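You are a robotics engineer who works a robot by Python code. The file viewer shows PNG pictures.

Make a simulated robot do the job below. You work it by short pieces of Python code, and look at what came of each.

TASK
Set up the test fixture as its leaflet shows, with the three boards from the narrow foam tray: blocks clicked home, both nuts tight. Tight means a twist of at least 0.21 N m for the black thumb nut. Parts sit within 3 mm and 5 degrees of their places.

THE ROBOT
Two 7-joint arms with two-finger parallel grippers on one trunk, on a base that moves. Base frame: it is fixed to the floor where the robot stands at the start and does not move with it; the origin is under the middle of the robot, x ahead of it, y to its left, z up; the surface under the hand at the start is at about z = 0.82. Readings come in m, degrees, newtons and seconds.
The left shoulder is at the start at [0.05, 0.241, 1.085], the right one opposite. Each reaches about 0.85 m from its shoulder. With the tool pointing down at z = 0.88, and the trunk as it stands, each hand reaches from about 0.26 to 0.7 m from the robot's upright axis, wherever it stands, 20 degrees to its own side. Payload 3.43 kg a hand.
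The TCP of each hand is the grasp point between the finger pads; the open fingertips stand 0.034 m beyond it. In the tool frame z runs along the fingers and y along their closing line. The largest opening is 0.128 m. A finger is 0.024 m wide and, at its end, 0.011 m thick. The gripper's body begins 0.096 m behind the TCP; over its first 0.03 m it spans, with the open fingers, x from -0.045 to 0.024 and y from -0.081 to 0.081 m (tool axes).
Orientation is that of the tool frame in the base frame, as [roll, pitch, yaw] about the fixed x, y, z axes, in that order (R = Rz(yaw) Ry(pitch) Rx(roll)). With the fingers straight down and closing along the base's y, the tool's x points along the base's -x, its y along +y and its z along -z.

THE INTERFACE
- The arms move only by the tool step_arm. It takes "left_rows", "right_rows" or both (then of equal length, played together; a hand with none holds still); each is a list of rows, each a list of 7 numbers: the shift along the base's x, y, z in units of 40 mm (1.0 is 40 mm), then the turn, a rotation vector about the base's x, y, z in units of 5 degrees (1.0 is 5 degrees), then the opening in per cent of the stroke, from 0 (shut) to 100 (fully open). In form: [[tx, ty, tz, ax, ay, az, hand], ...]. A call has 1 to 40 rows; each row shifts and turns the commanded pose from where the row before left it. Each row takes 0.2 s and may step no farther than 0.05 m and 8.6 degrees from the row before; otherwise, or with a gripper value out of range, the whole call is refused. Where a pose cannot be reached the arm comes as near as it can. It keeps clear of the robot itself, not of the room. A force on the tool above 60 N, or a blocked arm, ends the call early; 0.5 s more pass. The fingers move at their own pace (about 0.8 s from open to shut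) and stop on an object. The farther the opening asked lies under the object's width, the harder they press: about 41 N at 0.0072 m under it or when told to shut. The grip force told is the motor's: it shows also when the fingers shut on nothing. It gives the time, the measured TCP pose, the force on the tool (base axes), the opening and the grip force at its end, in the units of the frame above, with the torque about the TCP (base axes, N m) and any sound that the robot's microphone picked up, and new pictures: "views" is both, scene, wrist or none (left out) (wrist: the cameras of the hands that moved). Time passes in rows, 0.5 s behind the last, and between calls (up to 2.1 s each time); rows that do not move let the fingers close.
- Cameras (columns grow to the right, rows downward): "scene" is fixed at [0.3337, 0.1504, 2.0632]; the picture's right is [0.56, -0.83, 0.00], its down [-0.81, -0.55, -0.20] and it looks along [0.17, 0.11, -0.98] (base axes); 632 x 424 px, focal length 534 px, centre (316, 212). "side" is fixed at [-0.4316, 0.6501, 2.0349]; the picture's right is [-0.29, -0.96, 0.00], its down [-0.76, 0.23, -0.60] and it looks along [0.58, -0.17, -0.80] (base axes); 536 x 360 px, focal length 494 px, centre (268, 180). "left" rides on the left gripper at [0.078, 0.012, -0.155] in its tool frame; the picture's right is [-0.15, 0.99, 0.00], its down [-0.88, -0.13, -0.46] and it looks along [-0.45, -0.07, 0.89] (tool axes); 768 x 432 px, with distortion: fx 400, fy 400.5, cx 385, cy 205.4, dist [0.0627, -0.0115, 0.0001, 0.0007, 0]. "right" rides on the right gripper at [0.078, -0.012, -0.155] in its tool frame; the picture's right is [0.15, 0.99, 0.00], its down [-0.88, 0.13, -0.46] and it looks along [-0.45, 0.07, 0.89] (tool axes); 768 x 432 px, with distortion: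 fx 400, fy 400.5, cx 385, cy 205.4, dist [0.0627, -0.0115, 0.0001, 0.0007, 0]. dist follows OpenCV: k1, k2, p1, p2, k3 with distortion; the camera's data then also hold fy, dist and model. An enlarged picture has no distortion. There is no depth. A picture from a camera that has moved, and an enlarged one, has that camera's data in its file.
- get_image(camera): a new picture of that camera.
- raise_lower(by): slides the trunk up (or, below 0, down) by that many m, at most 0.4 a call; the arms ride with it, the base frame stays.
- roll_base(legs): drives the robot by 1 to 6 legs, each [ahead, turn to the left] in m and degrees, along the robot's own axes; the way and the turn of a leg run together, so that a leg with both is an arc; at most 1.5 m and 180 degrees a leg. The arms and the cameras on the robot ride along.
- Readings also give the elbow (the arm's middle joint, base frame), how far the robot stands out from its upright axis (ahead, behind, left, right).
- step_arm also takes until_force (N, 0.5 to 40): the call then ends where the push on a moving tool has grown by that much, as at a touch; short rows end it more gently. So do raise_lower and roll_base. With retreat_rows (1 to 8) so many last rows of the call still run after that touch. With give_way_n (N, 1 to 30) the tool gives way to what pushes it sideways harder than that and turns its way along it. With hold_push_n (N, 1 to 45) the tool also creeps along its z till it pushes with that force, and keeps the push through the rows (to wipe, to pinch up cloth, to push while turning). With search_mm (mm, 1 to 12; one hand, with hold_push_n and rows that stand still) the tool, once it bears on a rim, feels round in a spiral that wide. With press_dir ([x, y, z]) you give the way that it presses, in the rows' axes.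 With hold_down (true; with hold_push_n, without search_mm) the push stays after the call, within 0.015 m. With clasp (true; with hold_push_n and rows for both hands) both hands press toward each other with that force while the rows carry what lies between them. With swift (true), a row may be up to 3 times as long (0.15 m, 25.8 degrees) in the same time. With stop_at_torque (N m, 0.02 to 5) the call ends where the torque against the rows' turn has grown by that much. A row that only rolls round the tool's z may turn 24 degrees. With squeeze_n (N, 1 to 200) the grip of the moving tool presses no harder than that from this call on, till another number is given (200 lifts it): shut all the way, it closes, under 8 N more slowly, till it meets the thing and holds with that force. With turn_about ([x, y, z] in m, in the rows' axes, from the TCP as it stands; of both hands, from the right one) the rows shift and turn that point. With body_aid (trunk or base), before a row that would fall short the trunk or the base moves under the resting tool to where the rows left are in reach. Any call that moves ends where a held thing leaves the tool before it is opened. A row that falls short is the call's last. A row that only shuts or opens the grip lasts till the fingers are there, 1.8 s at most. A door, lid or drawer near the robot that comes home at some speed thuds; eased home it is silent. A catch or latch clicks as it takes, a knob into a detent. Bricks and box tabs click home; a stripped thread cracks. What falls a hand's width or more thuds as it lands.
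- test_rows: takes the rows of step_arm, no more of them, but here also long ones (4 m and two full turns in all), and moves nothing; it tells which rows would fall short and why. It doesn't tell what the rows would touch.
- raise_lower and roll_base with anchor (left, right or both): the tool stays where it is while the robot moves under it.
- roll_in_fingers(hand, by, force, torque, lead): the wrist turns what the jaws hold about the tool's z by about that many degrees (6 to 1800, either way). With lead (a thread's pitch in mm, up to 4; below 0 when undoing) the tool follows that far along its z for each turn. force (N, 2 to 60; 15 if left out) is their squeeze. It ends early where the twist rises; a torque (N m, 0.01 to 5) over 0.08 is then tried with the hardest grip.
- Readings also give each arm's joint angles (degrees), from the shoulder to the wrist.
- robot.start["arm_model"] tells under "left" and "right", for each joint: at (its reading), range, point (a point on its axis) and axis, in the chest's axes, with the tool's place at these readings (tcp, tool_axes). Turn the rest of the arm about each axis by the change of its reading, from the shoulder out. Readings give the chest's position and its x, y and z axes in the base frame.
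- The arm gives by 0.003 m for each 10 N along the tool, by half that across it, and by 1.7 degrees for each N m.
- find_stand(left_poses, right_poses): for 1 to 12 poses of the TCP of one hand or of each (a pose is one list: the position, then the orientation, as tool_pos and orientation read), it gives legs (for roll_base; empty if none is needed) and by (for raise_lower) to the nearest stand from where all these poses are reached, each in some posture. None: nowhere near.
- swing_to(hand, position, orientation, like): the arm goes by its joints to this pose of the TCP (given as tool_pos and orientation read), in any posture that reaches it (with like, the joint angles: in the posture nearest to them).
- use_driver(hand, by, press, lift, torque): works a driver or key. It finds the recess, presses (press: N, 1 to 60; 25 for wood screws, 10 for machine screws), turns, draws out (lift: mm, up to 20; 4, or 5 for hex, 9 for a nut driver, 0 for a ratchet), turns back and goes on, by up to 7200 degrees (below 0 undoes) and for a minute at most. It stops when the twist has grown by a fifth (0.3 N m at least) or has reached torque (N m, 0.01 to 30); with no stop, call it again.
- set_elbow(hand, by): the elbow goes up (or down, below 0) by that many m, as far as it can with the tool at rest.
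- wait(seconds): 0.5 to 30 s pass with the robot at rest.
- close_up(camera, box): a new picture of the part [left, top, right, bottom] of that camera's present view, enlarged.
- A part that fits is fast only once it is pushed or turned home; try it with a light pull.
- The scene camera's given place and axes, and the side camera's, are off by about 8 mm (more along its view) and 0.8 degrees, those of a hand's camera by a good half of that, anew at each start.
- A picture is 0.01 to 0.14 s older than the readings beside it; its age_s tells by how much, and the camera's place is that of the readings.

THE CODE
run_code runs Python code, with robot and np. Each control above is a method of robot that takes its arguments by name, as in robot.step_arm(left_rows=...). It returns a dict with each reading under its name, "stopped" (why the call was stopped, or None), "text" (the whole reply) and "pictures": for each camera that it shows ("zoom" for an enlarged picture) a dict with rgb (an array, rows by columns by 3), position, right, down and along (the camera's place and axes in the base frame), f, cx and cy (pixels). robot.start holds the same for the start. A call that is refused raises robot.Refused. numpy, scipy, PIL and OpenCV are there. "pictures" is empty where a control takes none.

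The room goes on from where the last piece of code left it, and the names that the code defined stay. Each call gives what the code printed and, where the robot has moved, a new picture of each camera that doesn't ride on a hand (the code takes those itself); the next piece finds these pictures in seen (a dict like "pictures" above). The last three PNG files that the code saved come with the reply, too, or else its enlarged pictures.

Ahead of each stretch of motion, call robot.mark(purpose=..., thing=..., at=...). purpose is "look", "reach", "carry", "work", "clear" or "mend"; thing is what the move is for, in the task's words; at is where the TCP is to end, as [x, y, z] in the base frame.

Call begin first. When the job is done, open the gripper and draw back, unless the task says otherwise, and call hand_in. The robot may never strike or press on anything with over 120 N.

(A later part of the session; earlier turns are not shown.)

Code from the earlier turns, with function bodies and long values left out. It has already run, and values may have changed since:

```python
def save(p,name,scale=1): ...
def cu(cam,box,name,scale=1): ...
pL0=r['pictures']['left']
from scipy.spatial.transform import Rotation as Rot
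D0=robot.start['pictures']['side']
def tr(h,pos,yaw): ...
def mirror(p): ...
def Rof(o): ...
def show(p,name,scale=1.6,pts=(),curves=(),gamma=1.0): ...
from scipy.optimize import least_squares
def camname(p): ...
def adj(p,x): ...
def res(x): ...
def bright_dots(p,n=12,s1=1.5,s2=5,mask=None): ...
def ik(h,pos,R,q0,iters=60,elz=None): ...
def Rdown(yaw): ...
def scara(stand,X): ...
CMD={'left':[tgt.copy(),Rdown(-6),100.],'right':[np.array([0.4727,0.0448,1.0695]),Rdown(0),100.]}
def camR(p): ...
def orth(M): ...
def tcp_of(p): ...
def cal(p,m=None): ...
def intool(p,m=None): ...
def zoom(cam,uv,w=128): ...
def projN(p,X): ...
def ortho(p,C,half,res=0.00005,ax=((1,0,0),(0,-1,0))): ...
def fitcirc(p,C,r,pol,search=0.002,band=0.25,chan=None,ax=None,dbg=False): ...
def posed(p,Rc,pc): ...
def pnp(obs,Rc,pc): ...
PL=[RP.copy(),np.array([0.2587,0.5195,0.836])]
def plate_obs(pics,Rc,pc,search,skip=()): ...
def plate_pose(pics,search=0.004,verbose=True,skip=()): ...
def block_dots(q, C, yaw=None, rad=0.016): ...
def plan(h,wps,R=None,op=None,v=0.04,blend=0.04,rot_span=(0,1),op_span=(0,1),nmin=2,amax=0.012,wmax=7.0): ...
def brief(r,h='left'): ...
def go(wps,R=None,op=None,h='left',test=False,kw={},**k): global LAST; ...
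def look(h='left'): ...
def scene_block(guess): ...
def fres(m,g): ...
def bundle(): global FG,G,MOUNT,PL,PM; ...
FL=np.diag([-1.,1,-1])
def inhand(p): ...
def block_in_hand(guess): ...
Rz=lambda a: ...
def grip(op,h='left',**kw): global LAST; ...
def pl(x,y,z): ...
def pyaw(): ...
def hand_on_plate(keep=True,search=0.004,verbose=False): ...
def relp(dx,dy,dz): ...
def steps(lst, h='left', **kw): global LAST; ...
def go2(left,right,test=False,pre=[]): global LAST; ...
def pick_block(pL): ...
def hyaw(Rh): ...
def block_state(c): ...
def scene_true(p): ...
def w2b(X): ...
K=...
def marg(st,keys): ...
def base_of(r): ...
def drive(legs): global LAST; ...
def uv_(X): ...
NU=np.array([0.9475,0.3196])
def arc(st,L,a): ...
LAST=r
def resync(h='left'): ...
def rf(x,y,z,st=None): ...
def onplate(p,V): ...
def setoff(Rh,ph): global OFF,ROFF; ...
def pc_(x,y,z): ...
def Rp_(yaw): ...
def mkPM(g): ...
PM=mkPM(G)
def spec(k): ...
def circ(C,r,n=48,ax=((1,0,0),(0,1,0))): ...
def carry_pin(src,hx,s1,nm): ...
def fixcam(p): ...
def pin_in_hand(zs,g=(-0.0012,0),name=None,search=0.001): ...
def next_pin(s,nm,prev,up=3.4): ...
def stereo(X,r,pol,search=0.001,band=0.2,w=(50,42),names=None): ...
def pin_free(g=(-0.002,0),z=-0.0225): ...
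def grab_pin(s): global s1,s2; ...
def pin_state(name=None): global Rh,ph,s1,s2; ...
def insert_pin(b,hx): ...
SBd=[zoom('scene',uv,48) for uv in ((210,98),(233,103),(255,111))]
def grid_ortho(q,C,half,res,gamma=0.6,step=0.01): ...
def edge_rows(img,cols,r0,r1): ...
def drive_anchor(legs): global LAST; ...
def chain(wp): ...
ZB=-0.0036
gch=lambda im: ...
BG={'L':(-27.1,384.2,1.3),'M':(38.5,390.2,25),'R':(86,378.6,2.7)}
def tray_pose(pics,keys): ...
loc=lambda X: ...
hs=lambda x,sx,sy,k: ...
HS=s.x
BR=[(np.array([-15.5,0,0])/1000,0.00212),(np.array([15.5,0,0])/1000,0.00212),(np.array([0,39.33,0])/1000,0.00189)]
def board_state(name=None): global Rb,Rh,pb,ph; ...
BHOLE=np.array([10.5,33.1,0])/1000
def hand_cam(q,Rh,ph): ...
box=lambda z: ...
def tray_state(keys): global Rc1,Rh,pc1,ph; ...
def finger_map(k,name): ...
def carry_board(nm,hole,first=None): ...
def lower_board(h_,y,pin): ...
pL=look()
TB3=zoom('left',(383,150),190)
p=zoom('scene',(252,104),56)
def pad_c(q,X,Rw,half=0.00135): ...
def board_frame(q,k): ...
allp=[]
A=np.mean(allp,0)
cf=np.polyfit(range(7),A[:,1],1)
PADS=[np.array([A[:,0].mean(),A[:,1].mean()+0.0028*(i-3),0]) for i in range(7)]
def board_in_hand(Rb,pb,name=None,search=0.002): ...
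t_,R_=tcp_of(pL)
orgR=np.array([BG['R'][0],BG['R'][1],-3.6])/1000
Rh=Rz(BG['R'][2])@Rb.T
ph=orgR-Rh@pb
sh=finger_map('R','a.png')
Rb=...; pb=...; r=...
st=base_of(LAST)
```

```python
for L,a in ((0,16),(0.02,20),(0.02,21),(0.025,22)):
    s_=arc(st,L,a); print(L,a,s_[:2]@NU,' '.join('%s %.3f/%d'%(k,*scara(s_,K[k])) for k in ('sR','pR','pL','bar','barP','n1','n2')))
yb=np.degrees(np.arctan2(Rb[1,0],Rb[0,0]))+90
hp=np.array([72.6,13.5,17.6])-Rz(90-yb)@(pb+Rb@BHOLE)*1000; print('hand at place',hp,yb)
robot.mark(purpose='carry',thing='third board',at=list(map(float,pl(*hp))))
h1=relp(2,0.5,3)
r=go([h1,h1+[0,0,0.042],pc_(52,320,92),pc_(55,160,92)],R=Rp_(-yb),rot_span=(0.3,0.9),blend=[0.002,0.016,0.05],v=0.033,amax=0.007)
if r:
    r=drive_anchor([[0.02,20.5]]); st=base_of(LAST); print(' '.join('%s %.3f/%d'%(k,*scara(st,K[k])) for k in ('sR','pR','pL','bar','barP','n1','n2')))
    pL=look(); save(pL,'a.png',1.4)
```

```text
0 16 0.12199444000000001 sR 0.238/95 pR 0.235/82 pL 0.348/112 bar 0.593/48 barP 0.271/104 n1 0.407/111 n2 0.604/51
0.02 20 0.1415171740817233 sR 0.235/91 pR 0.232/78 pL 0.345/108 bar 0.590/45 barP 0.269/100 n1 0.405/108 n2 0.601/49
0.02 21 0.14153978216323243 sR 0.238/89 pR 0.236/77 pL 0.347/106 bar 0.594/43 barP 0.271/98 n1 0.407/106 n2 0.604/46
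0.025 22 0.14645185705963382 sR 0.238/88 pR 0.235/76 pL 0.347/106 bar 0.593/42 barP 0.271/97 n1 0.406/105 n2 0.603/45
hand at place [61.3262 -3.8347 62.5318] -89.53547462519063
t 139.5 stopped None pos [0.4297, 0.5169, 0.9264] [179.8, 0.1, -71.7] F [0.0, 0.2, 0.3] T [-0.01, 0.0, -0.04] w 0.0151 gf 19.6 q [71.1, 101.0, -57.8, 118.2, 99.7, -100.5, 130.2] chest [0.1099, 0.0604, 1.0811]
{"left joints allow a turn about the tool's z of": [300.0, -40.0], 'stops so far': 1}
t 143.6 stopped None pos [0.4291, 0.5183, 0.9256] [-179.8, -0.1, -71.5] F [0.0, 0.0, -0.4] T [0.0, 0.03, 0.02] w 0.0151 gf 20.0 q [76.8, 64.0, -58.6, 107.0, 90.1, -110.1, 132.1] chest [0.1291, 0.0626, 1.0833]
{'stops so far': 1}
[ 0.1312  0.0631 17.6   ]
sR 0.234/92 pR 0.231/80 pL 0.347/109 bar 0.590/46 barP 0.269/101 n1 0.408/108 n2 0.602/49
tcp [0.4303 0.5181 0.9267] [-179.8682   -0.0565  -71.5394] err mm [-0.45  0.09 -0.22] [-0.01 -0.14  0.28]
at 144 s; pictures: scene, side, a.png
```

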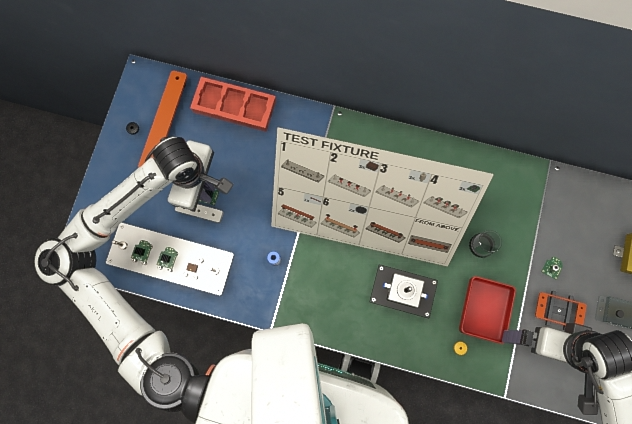

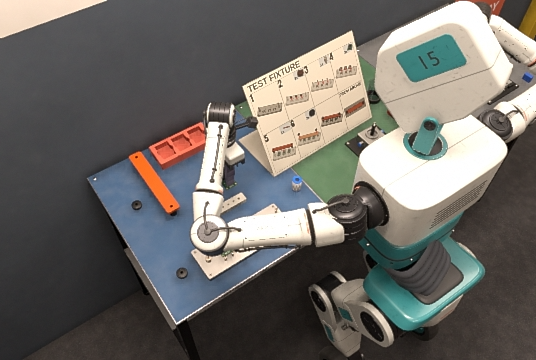

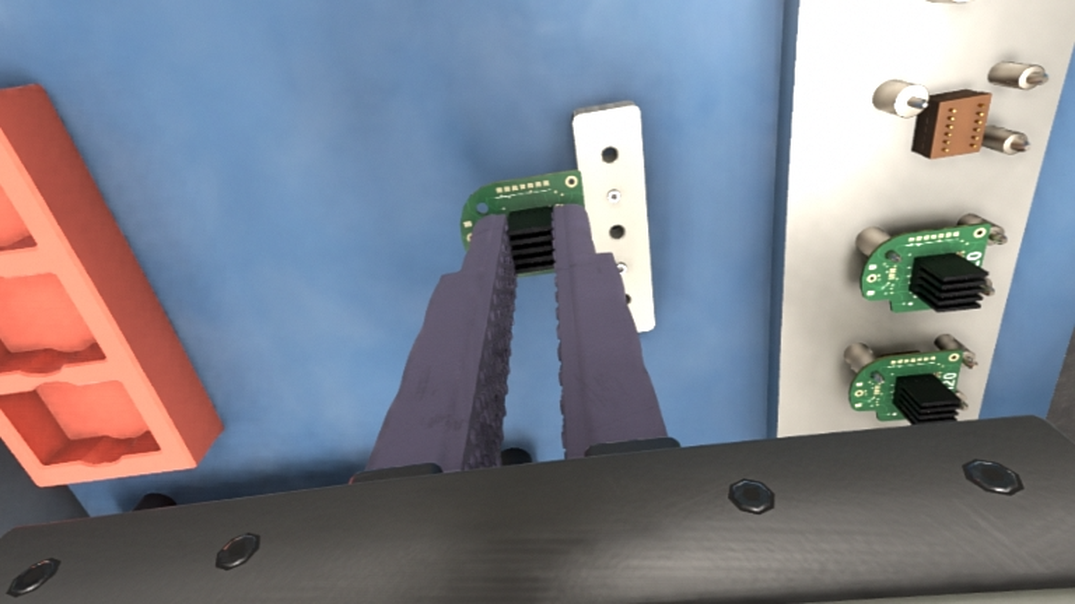

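```python
pL=resync(); OFF=np.array([0.0,0.0,-0.0002])
chain([((hp[0],hp[1],88),-yb),((hp[0]+1.5,hp[1]-1.5,60),-yb),((hp[0],hp[1],92),-yb),((-115,311,92),90),((-115,311,46),90),((-115,311,140),90),((0,0,140),0),((0,0,75),0),((0,0,110),0),((-190.6,280,75),0),((-190.6,280,21),0),((-190.6,280,70),0),((-112,0,110),0),((-112,0,88),0),((-190,10,21),0),((112,0,110),0),((112,0,88),0)])
r=go([pc_(hp[0],hp[1]+1,hp[2]+27),pc_(hp[0],hp[1]+0.3,hp[2]+11.5)],R=Rp_(-yb),blend=0.02,v=0.03,amax=0.007)
```

```text
tcp [0.4303 0.5181 0.9267] [-179.8682   -0.0565  -71.5394] err mm [-0.45  0.09 -0.22] [-0.01 -0.14  0.28]
every row is in reach
t 146.3 stopped None pos [0.2804, 0.458, 0.9095] [179.9, 0.0, -72.1] F [-0.6, -0.9, -0.1] T [0.03, -0.01, -0.01] w 0.0151 gf 19.8 q [75.9, 90.3, -58.8, 141.2, 103.6, -100.5, 142.4] chest [0.1297, 0.064, 1.0809]
{"left joints allow a turn about the tool's z of": [310.0, -30.0], 'stops so far': 1}
at 146 s; pictures: scene, side
```

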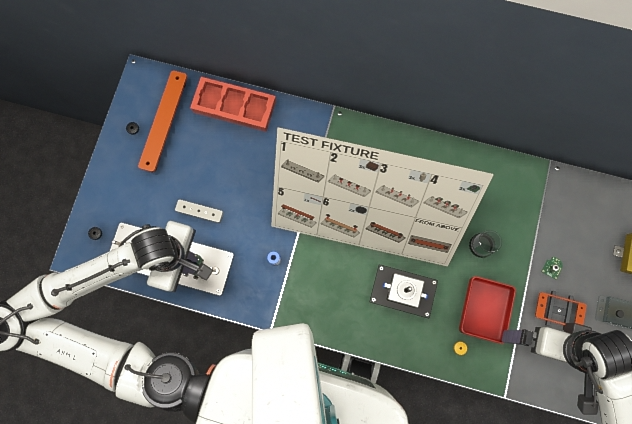

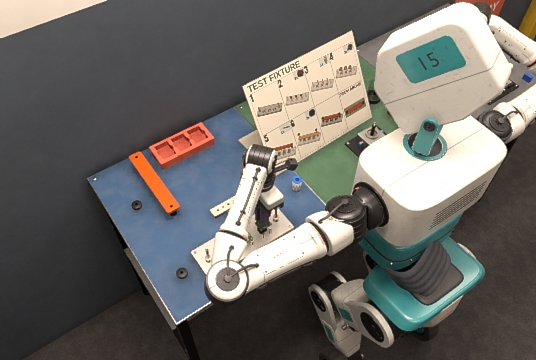

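```python
h_,y=board_state('a.png')
p=zoom('side',projN(fixcam(D0),np.array([0.065,-0.003,0.025])),48); show(p,'b.png',2,gamma=0.7)
```

```text
tcp [0.2802 0.459  0.9093] [179.9858  -0.1461 -71.9796] err mm [ 1.98 -0.2  -0.1 ] [-0.14 -0.03 -0.16]
6 ['scBR', 'studR', 'tR1', 'tR2', 'hs1', 'hs2'] max px 0.06 hand on plate [63.09 -2.66 74.64] [-0.19 -0.05 89.34]
board in hand [ -0.89  15.76 -44.9 ] tilt [-0.02  0.  ] yaw -89.70 res 0.90
-> hole [74.62 14.54 29.75] yaw -0.36 edge y [-22.18 -22.33]
at 146 s; pictures: a.png, b.png
```

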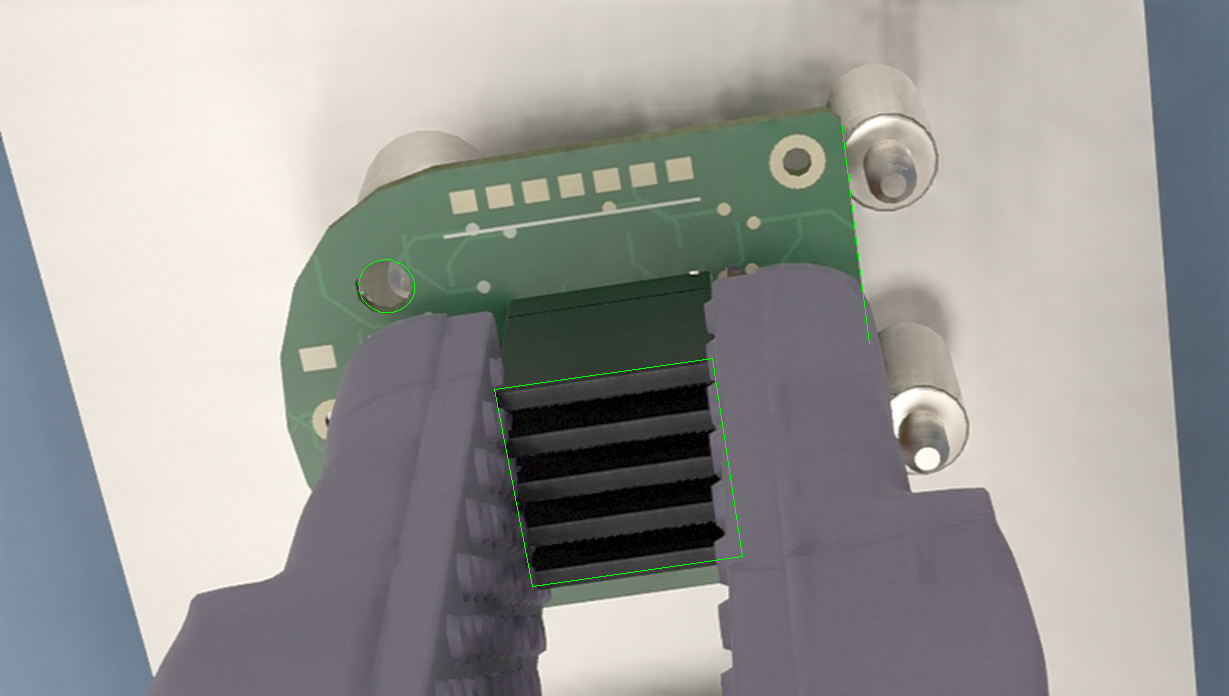

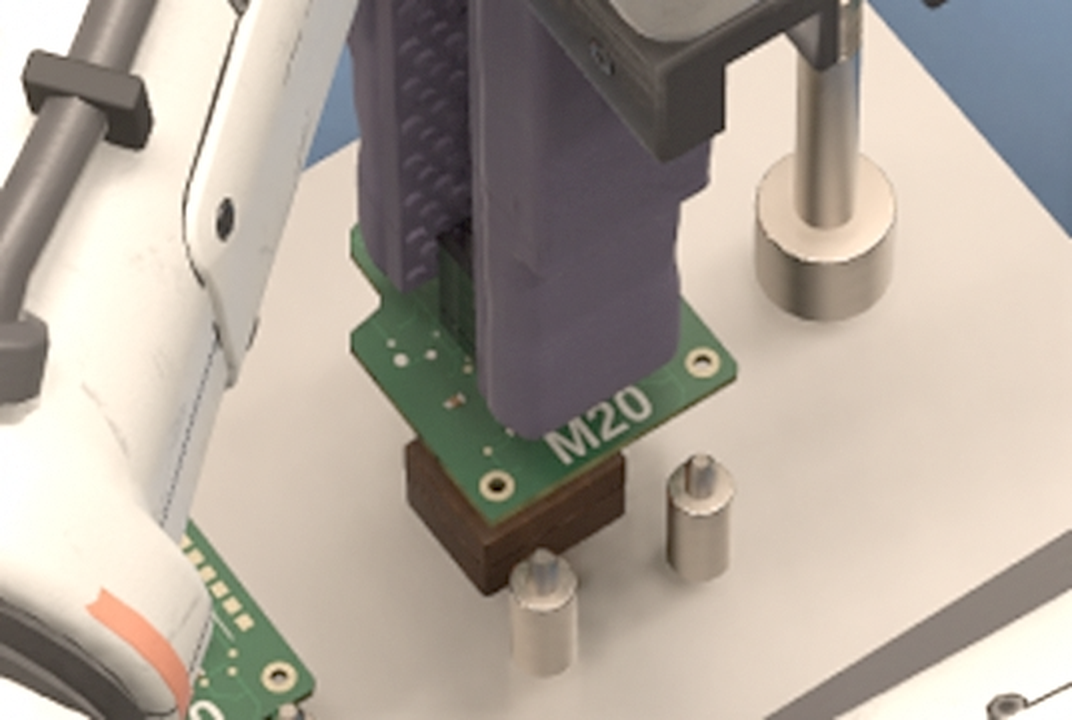

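```python
pin=(72.55,13.55); dx,dy,dz=pin[0]-h_[0],pin[1]-h_[1],27.7-h_[2]
r=steps([(dx*.45,dy*.45,dz*.5,0.15),(dx*.3,dy*.3,dz*.5,0.15)]); h_,y=board_state('a.png'); dx,dy=pin[0]-h_[0],pin[1]-h_[1]
if np.hypot(dx,dy)<1.0:
    n=7; r=steps([(dx*.7,dy*.7,-1,0)]+[(0,0,-(h_[2]-17.6-0.5)/n,0)]*n,until_force=5)
    h_,y=board_state('b.png')
```

```text
t 147.0 stopped None pos [0.2785, 0.4604, 0.9064] [179.9, -0.2, -71.5] F [-0.7, 0.0, 0.1] T [0.0, -0.02, 0.01] w 0.0151 gf 19.8 q [75.6, 90.9, -59.0, 141.3, 103.3, -100.0, 142.3] chest [0.1296, 0.064, 1.0809]
{"left joints allow a turn about the tool's z of": [310.0, -30.0], 'stops so far': 1}
tcp [0.2793 0.4612 0.9071] [179.9966  -0.0375 -71.5375] err mm [ 2.22  0.76 -0.2 ] [-0.04 -0.01 -0.01]
6 ['scBR', 'studR', 'tR1', 'tR2', 'hs1', 'hs2'] max px 0.08 hand on plate [61.39 -3.25 72.83] [-0.13 -0.09 89.84]
board in hand [ -0.88  15.76 -44.9 ] tilt [-0.02  0.  ] yaw -89.71 res 0.90
-> hole [72.77 14.08 27.96] yaw 0.13 edge y [-22.83 -22.77]
t 149.0 stopped None pos [0.2766, 0.4604, 0.8971] [179.9, -0.2, -71.5] F [-0.3, 0.3, 3.8] T [0.0, 0.06, -0.02] w 0.0151 gf 20.1 q [74.0, 91.7, -60.3, 142.0, 101.3, -98.0, 141.8] chest [0.1296, 0.0638, 1.081]
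{"left joints allow a turn about the tool's z of": [310.0, -30.0], 'stops so far': 1}
tcp [0.2784 0.4609 0.8984] [179.9611   0.0096 -71.4975] err mm [1.73 0.51 1.92] [-0.    0.04  0.03]
4 ['scBR', 'studR', 'hs1', 'hs2'] max px 0.03 hand on plate [60.67 -4.15 62.19] [-0.09 -0.07 89.84]
board in hand [ -0.88  15.76 -44.9 ] tilt [-0.02  0.  ] yaw -89.73 res 0.90
-> hole [72.02 13.2  17.31] yaw 0.11 edge y [-23.71 -23.66]
at 149 s; pictures: scene, side, a.png, b.png
```

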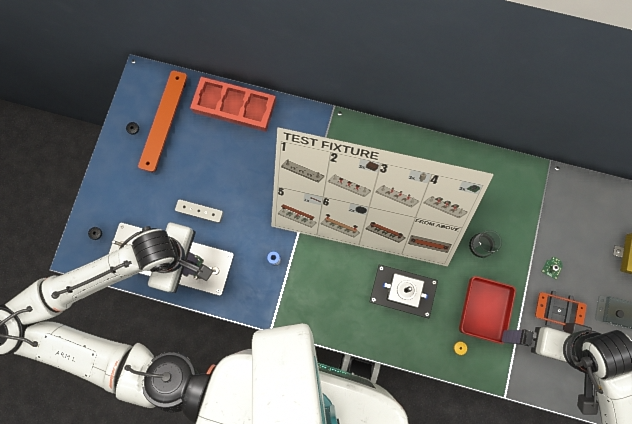

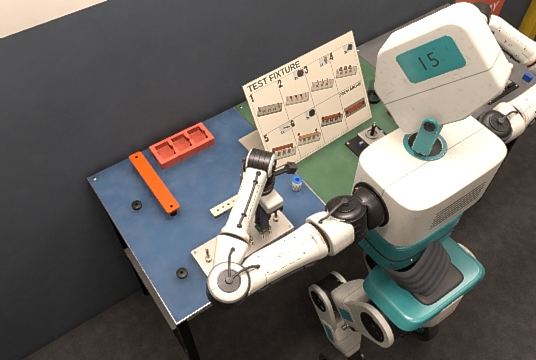

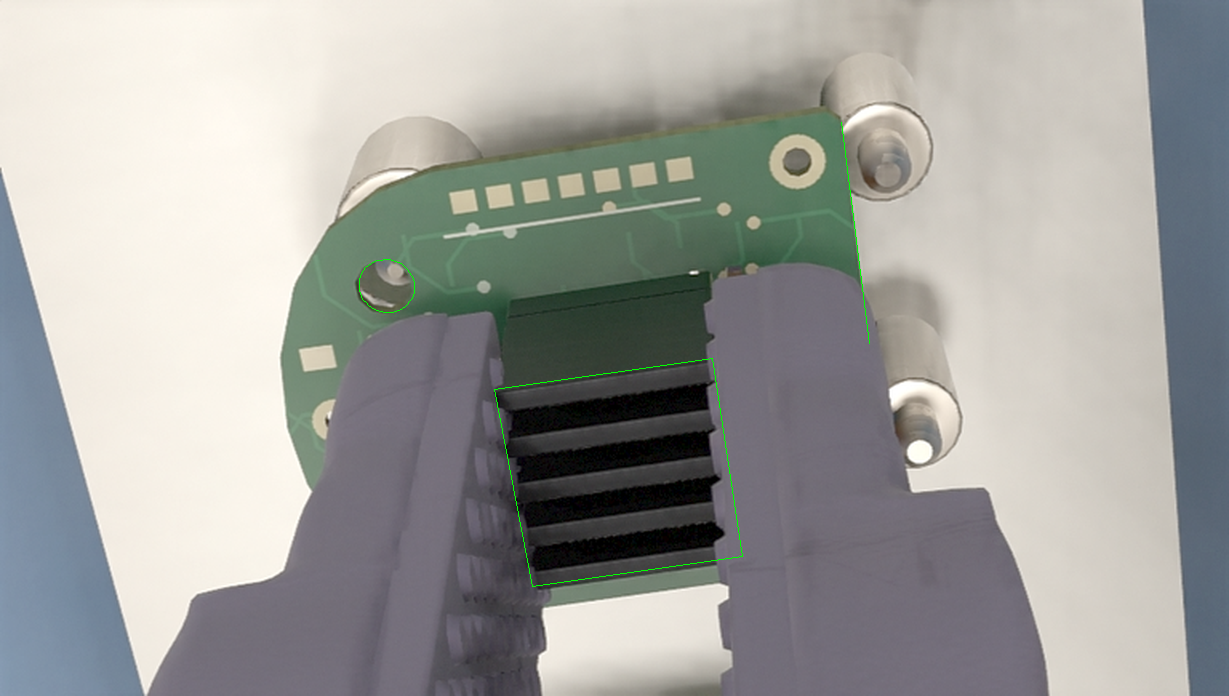

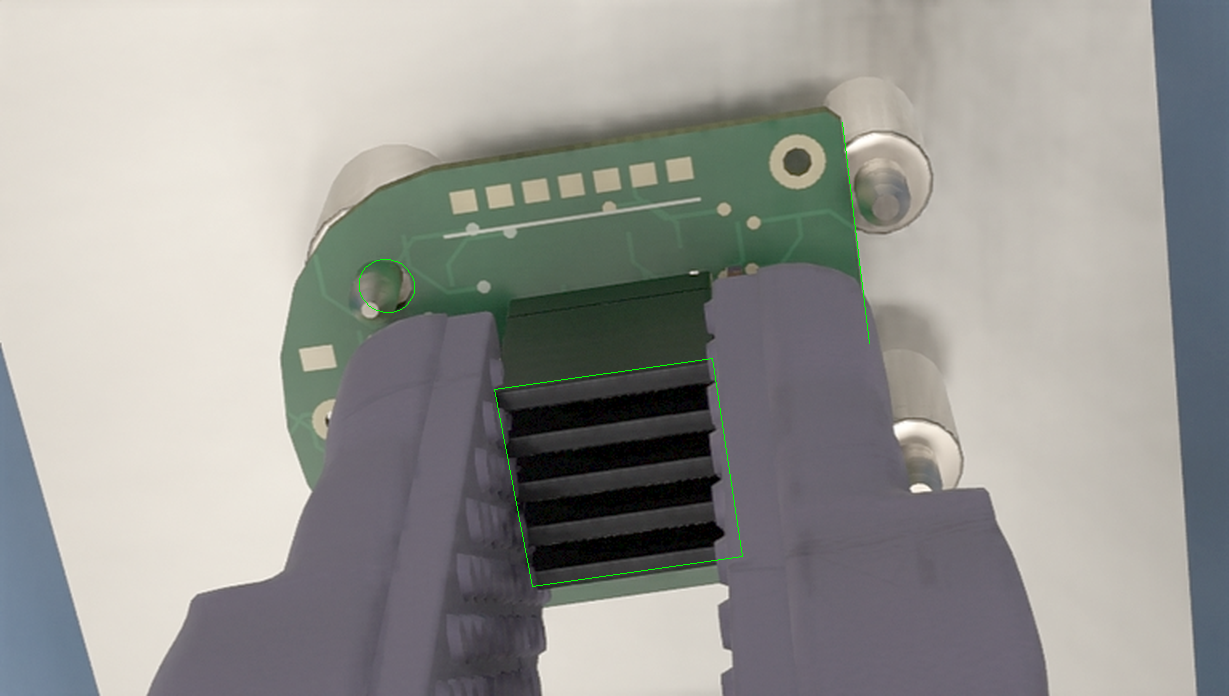

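```python
import inspect
robot.mark(purpose='clear',thing='right board',at=list(map(float,pl(60.7,-4.2,130))))
grip(17)
board_state('a.png')
```

```text
t 150.1 stopped None pos [0.2776, 0.4604, 0.897] [179.8, -0.1, -71.5] F [0.0, 0.0, -0.2] T [0.01, 0.0, 0.0] w 0.025 gf 0.1 q [73.9, 91.6, -60.3, 141.9, 101.2, -98.1, 142.0] chest [0.1296, 0.0639, 1.0809]
{'left_mean force': [0.11, 0.08, 1.14], 'right_mean force': [-0.13, -0.08, 0.14], "left joints allow a turn about the tool's z of": [310.0, -30.0], 'stops so far': 1}
tcp [0.2784 0.4614 0.8971] [179.8711   0.0233 -71.4453] err mm [1.72 0.96 0.62] [-0.02  0.13  0.08]
4 ['scBR', 'studR', 'hs1', 'hs2'] max px 0.05 hand on plate [60.73 -4.04 61.48] [-0.1   0.12 89.85]
board in hand [ -0.89  15.8  -44.28] tilt [-0.02  0.  ] yaw -89.83 res 0.96
-> hole [72.06 13.15 17.16] yaw 0.02 edge y [-23.71 -23.7 ]
at 150 s; pictures: scene, side, a.png
```

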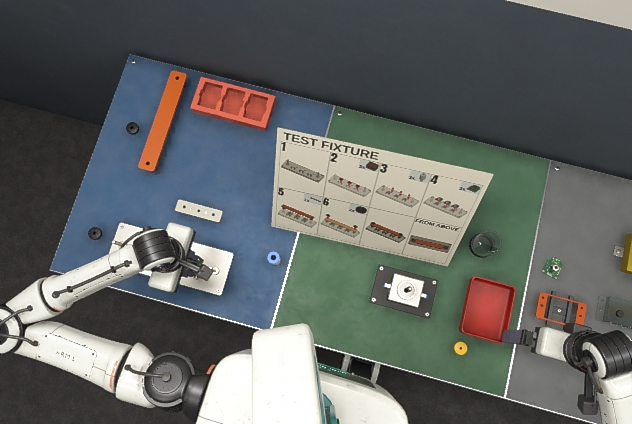

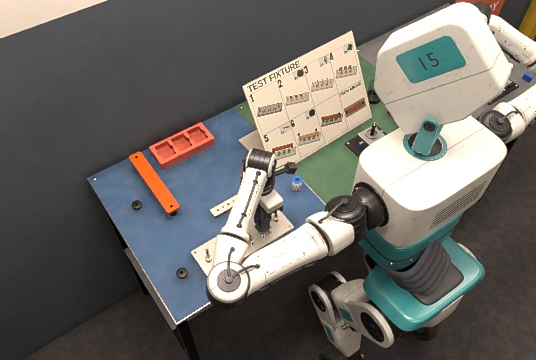

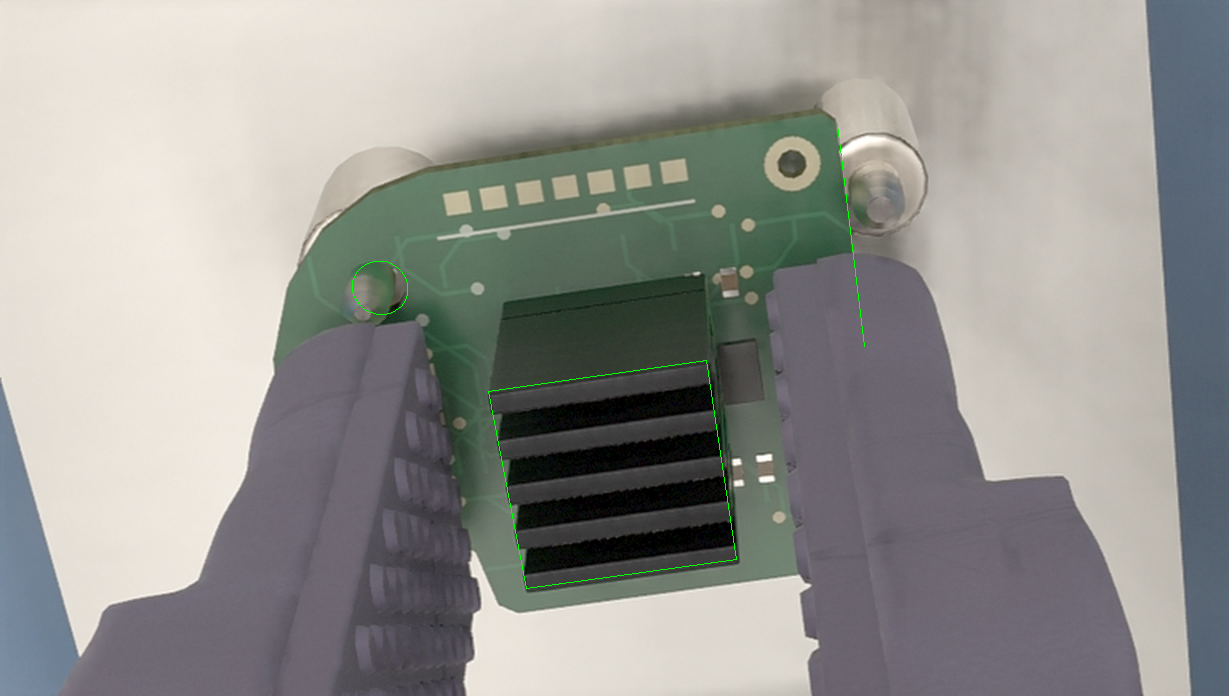

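```python
stereo(np.array([-114.7,199.1,22])/1000,0.0045,+1,names=None)
stereo(np.array([-115.0,423.2,22])/1000,0.0045,+1)
cu('scene',[268,185,378,259],'a.png',2)
cu('scene',[355,200,465,274],'b.png',2)
cu('side',[95,140,215,220],'c.png',2.4)
print(np.round(Rp_(0),3)); print(np.round(Rp_(90),3))
chain([((60.7,-4.2,130),90),((-115,311,110),0),((-115,311,46),0),((-115,311,140),0),((0,0,140),90),((0,0,75),90)])
chain([((60.7,-4.2,130),90),((-115,311,110),0),((-115,311,46),0),((-115,311,140),0),((0,0,140),-90),((0,0,75),-90)])
```

```text
scene [-114.27  198.72   22.  ] r 4.62 inl 0.93
side [-114.97  198.07   22.  ] r 4.61 inl 1.00
stereo [-114.7438  198.9418   20.7742]
scene [-114.43  422.55   22.  ] r 4.63 inl 1.00
side [-115.41  421.2    22.  ] r 4.60 inl 0.97
stereo [-115.0985  423.1624   20.0036]
[[-0.948 -0.32   0.   ]
 [-0.32   0.948  0.   ]
 [ 0.     0.    -1.   ]]
[[ 0.32  -0.948  0.   ]
 [-0.948 -0.32   0.   ]
 [ 0.     0.    -1.   ]]
every row is in reach
every row is in reach
at 150 s; pictures: scene, side, a.png, b.png, c.png
```

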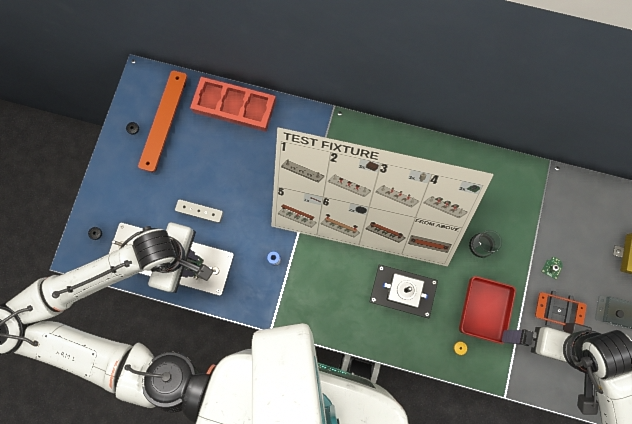

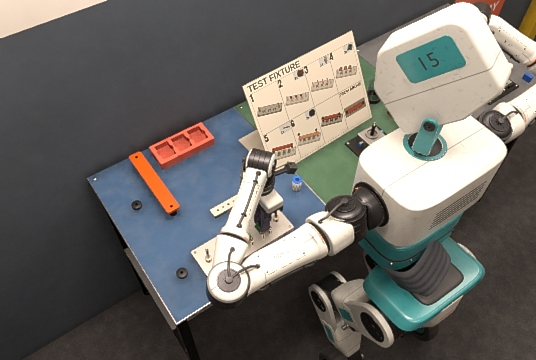

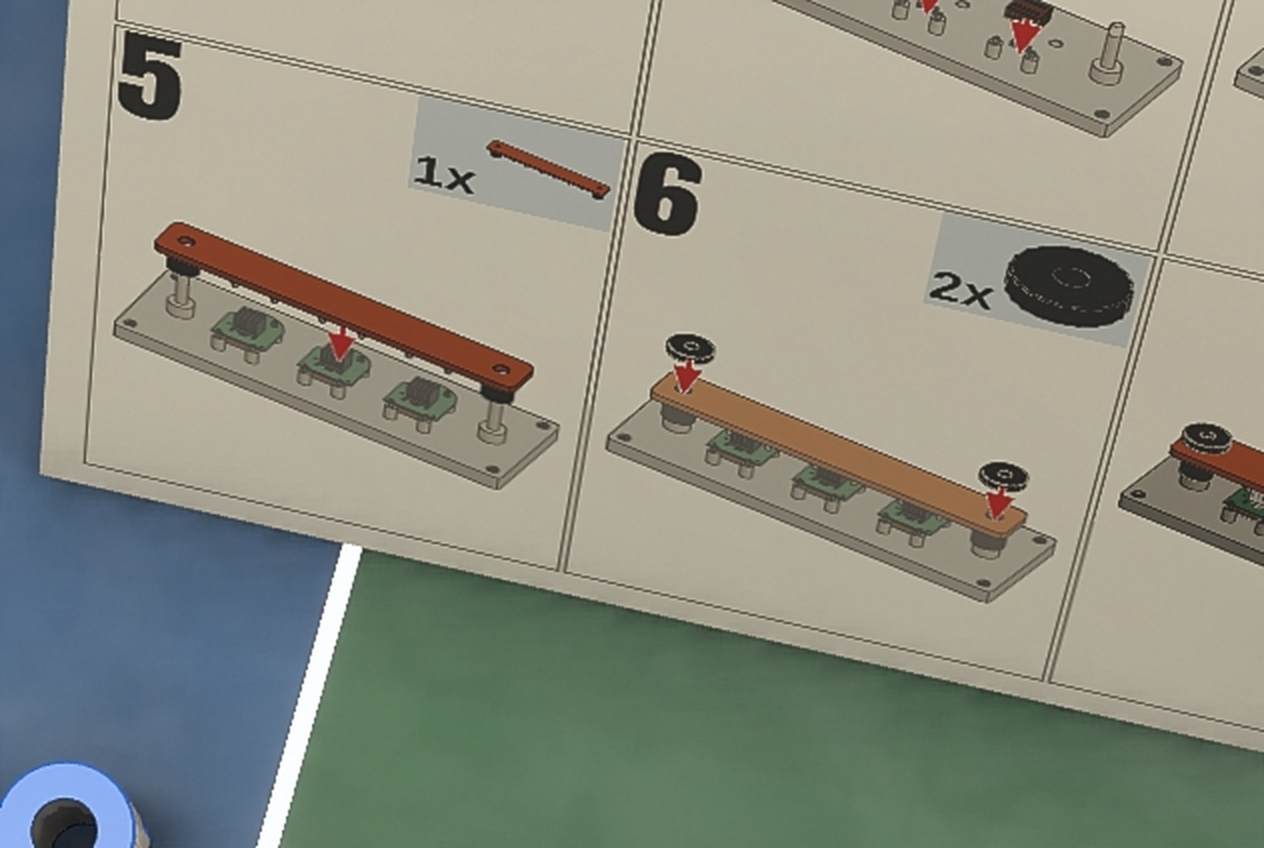

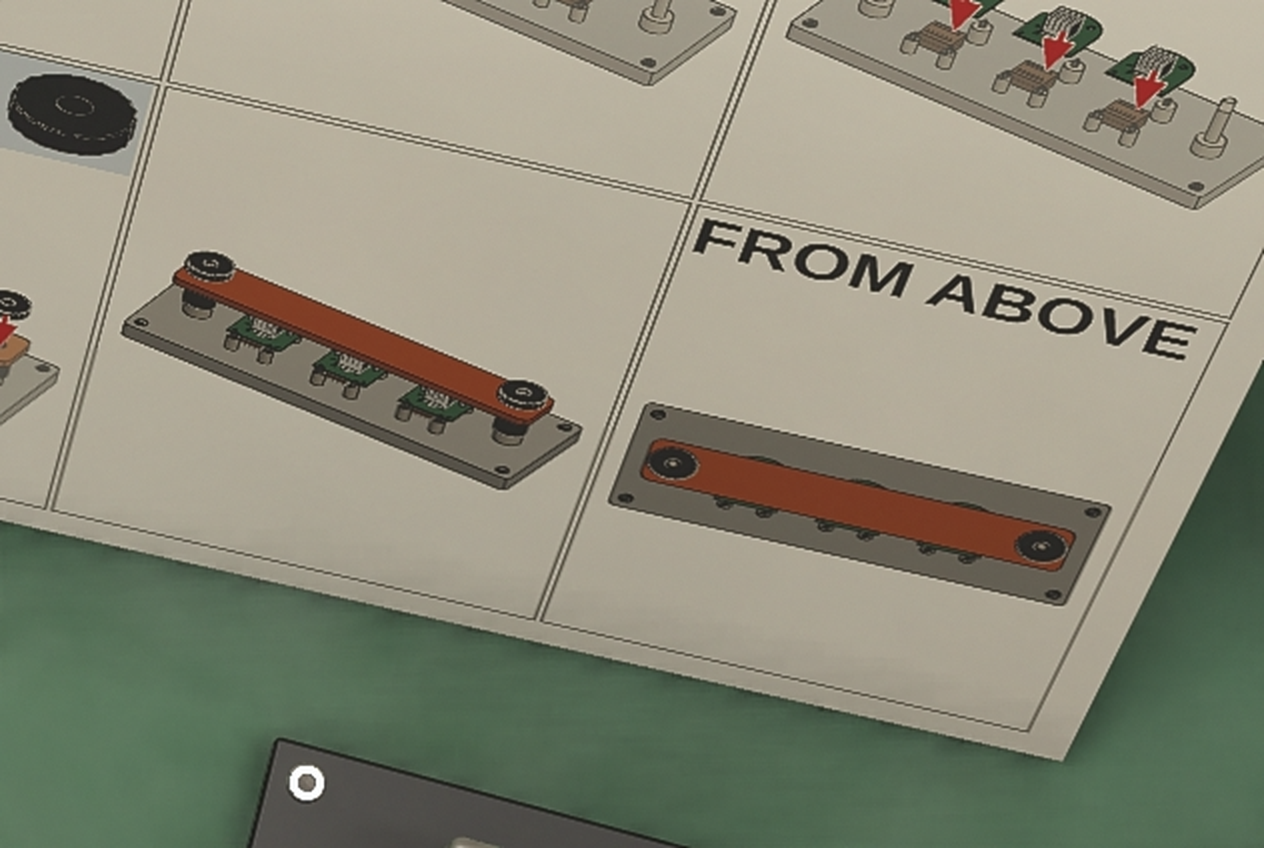

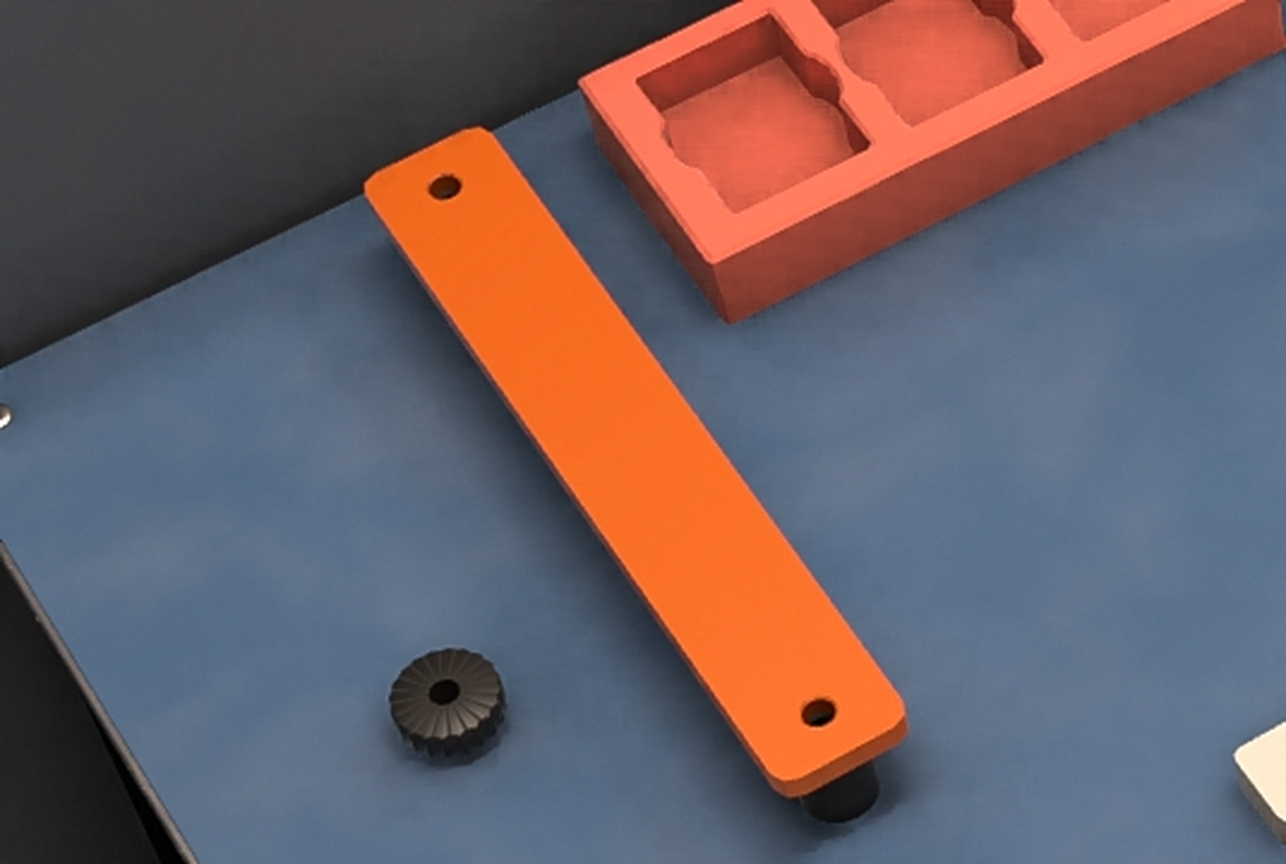

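```python
robot.mark(purpose='reach',thing='orange bar',at=list(map(float,pl(-115,311,41))))
p0=CMD['left'][0].copy()
go([p0+[0,0,0.075],pc_(-115,262,112)],R=Rp_(0),op=40,blend=0.05,rot_span=(0.12,0.95),op_span=(0.3,0.8),kw=dict(squeeze_n=200))
```

```text
t 154.5 stopped None pos [0.4741, 0.7113, 0.9457] [179.9, 0.0, -161.6] F [0.9, 0.4, 0.4] T [0.0, 0.0, -0.02] w 0.0501 gf 0.0 q [88.1, 54.8, -63.4, 56.2, 74.3, -110.1, -1.0] chest [0.1298, 0.0631, 1.0836]
{"left joints allow a turn about the tool's z of": [170.0, -170.0], 'stops so far': 1}
at 154 s; pictures: scene, side
```

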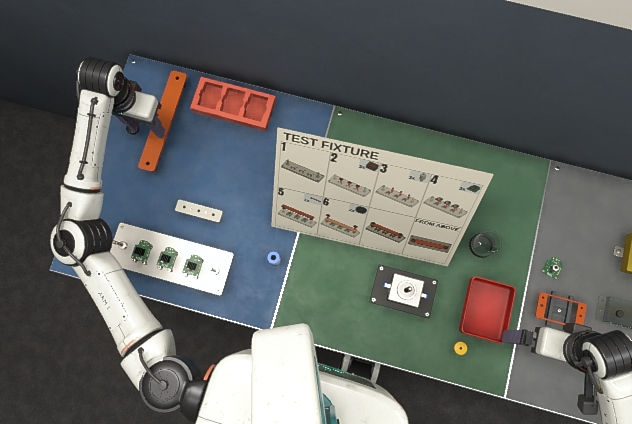

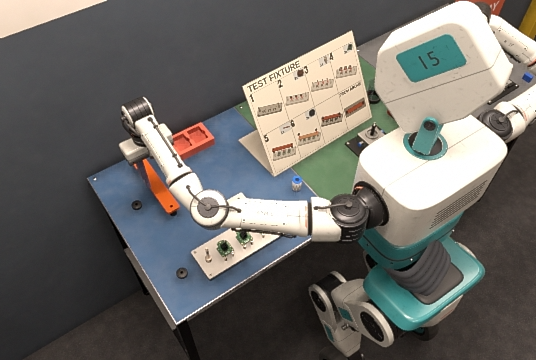

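```python
p=look(); c_=cal(p)
pts=[projN(c_,pl(*x)) for x in ((-114.7,199,21),(-115,423.2,21),(-190.6,279.8,-1))]
print(pts); show(p,'a.png',1.6,pts=pts)
cu('scene',[95,205,245,305],'b.png',2)
cu('side',[180,205,300,285],'c.png',2.4)
```

```text
tcp [0.4743 0.712  0.9461] [ 179.8287   -0.045  -161.5298] err mm [ 0.81  0.86 -1.26] [ 0.15  0.1  -0.17]
[array([362.6716,  24.7174]), array([413.2552, 331.3762]), array([497.6027, 135.5347])]
at 154 s; pictures: a.png, b.png, c.png
```

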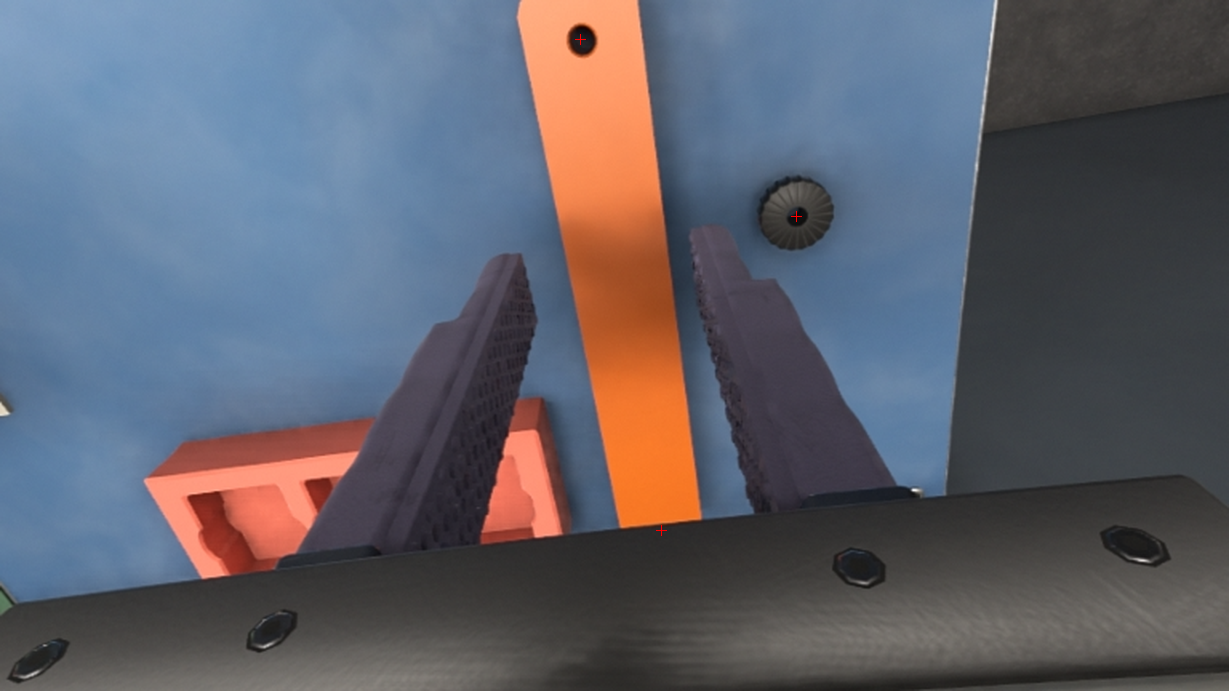

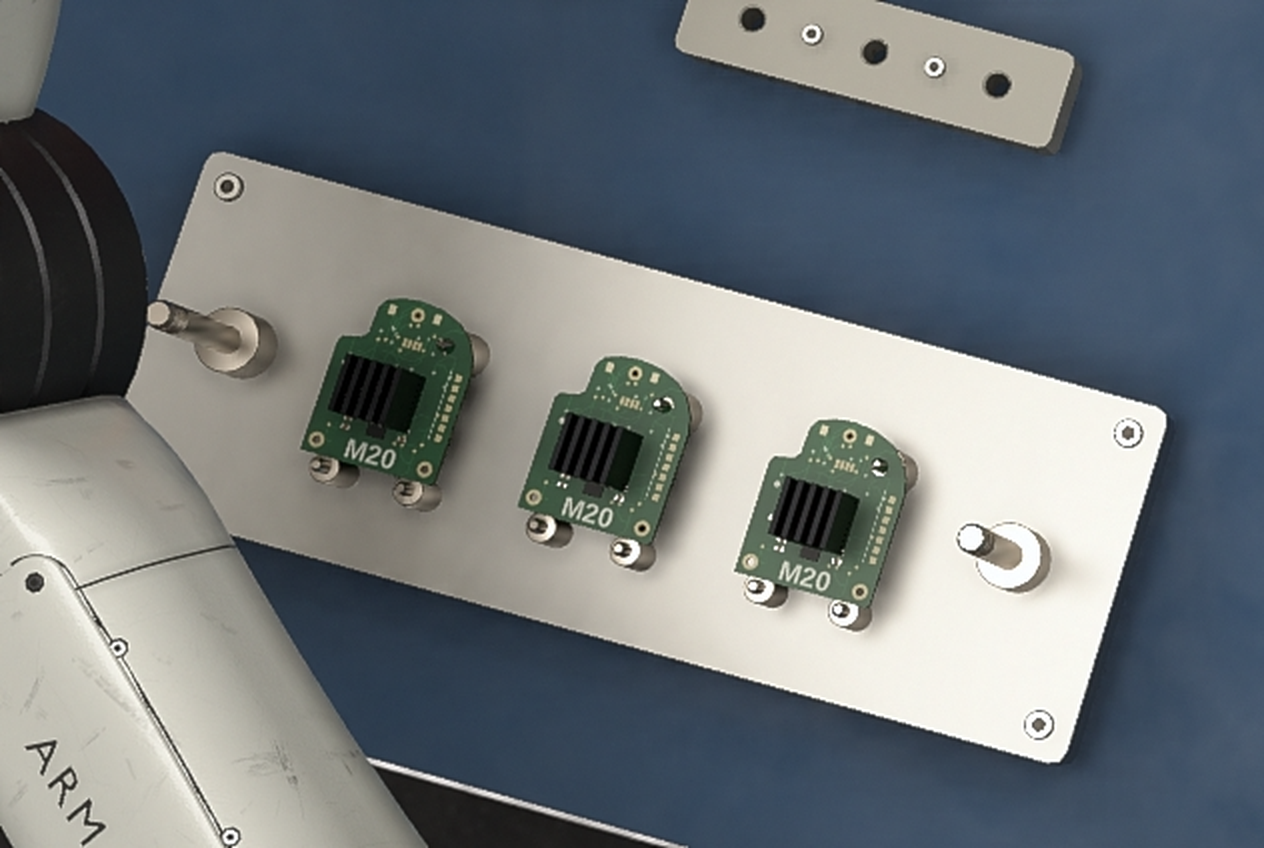

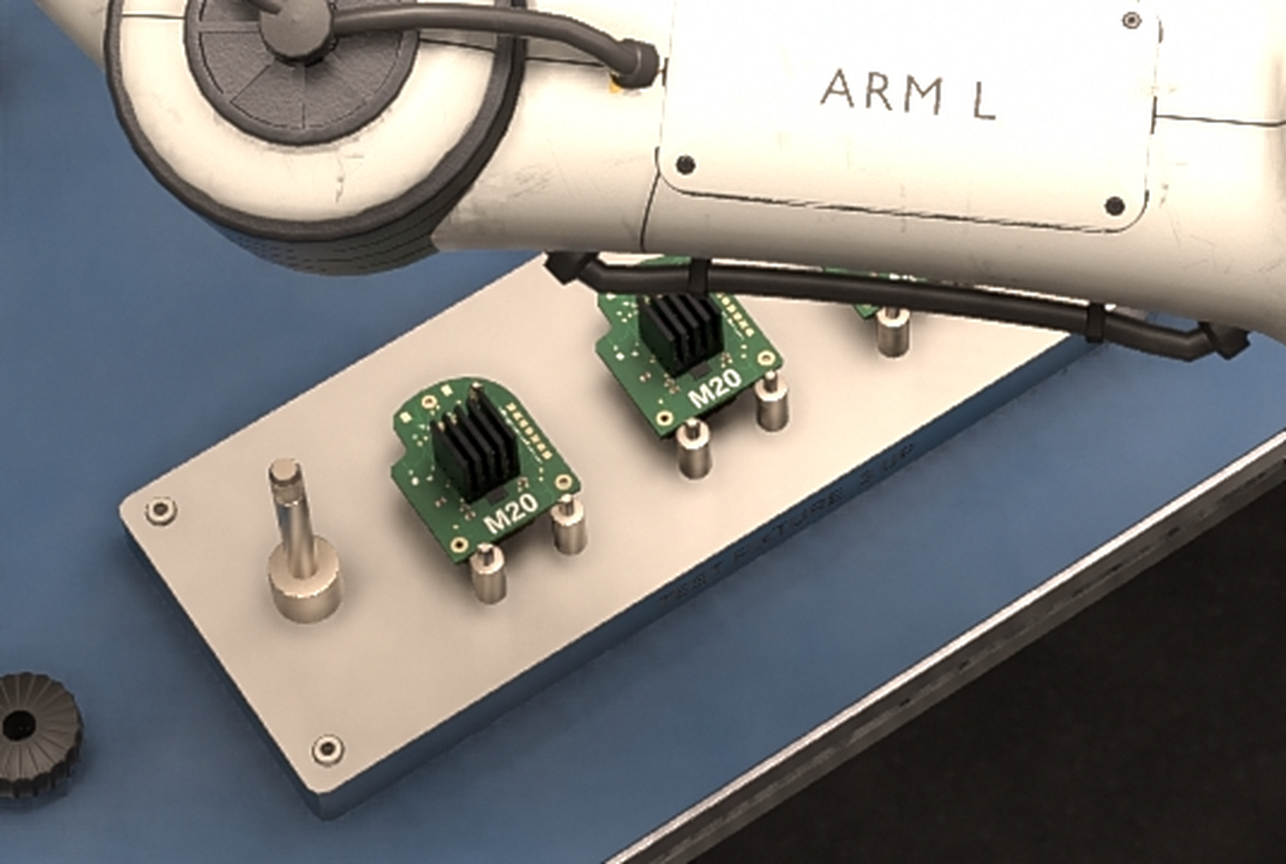

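```python
print({k:np.round(v*1000,1) for k,v in PM.items()})
def inplate(p):
    c=cal(p); return posed(p,PL[0].T@camR(c),PL[0].T@(c['position']-PL[1]))
z1=zoom('left',pts[0],128); z2=zoom('left',pts[2],128)
q1=inplate(z1); q2=inplate(z2)
f1=fitcirc(q1,np.array([-114.7,199,21])/1000,0.0045,+1); print(f1)
f2=fitcirc(q2,np.array([-190.6,279.8,-1])/1000,0.004,+1); print(f2)
show(z1,'a.png',1.6,curves=[projN(q1,circ(f1['X'],f1['r']))]); show(z2,'b.png',1.6,curves=[projN(q2,circ(f2['X'],f2['r']))],gamma=0.6)
V1=dict(p=p,z1=z1,z2=z2,f1=f1,f2=f2)
```

```text
{'scBL': array([-131.,   41.,    2.]), 'scFL': array([-131.,  -41.,    2.]), 'scBR': array([131.,  41.,   2.]), 'scFR': array([131., -41.,   2.]), 'studL': array([-112.,   -0.,   63.]), 'studR': array([112.,  -0.,  63.]), 'holeL': array([-51.5,  13.5,   0. ]), 'gL1': array([-70.,  -7.,   6.]), 'gL2': array([-60.,  -7.,   6.]), 'tL1': array([-74., -26.,  22.]), 'tL2': array([-50., -26.,  22.]), 'holeM': array([10.5, 13.5,  0. ]), 'gM1': array([-8., -7.,  6.]), 'gM2': array([ 2., -7.,  6.]), 'tM1': array([-12., -26.,  22.]), 'tM2': array([ 12., -26.,  22.]), 'holeR': array([72.5, 13.5,  0. ]), 'gR1': array([54., -7.,  6.]), 'gR2': array([64., -7.,  6.]), 'tR1': array([ 50., -26.,  22.]), 'tR2': array([ 74., -26.,  22.]), 'hs1': array([ 12., 125.,   0.]), 'hs2': array([ 48., 125.,   0.]), 'pinL': array([ -6., 125.,  22.]), 'pinM': array([ 30., 125.,  22.]), 'pinR': array([ 66., 125.,  22.])}
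{'X': array([-0.1153,  0.1994,  0.021 ]), 'uv': array([388.9711, 152.9428]), 'r': np.float64(0.004611050189867947), 'inl': np.float64(0.7777777777777778), 'score': np.float32(117.91856)}
{'X': array([-0.191 ,  0.2799, -0.001 ]), 'uv': array([388.2165, 214.6862]), 'r': np.float64(0.004347318599150451), 'inl': np.float64(1.0), 'score': np.float32(27.430101)}
at 154 s; pictures: a.png, b.png
```

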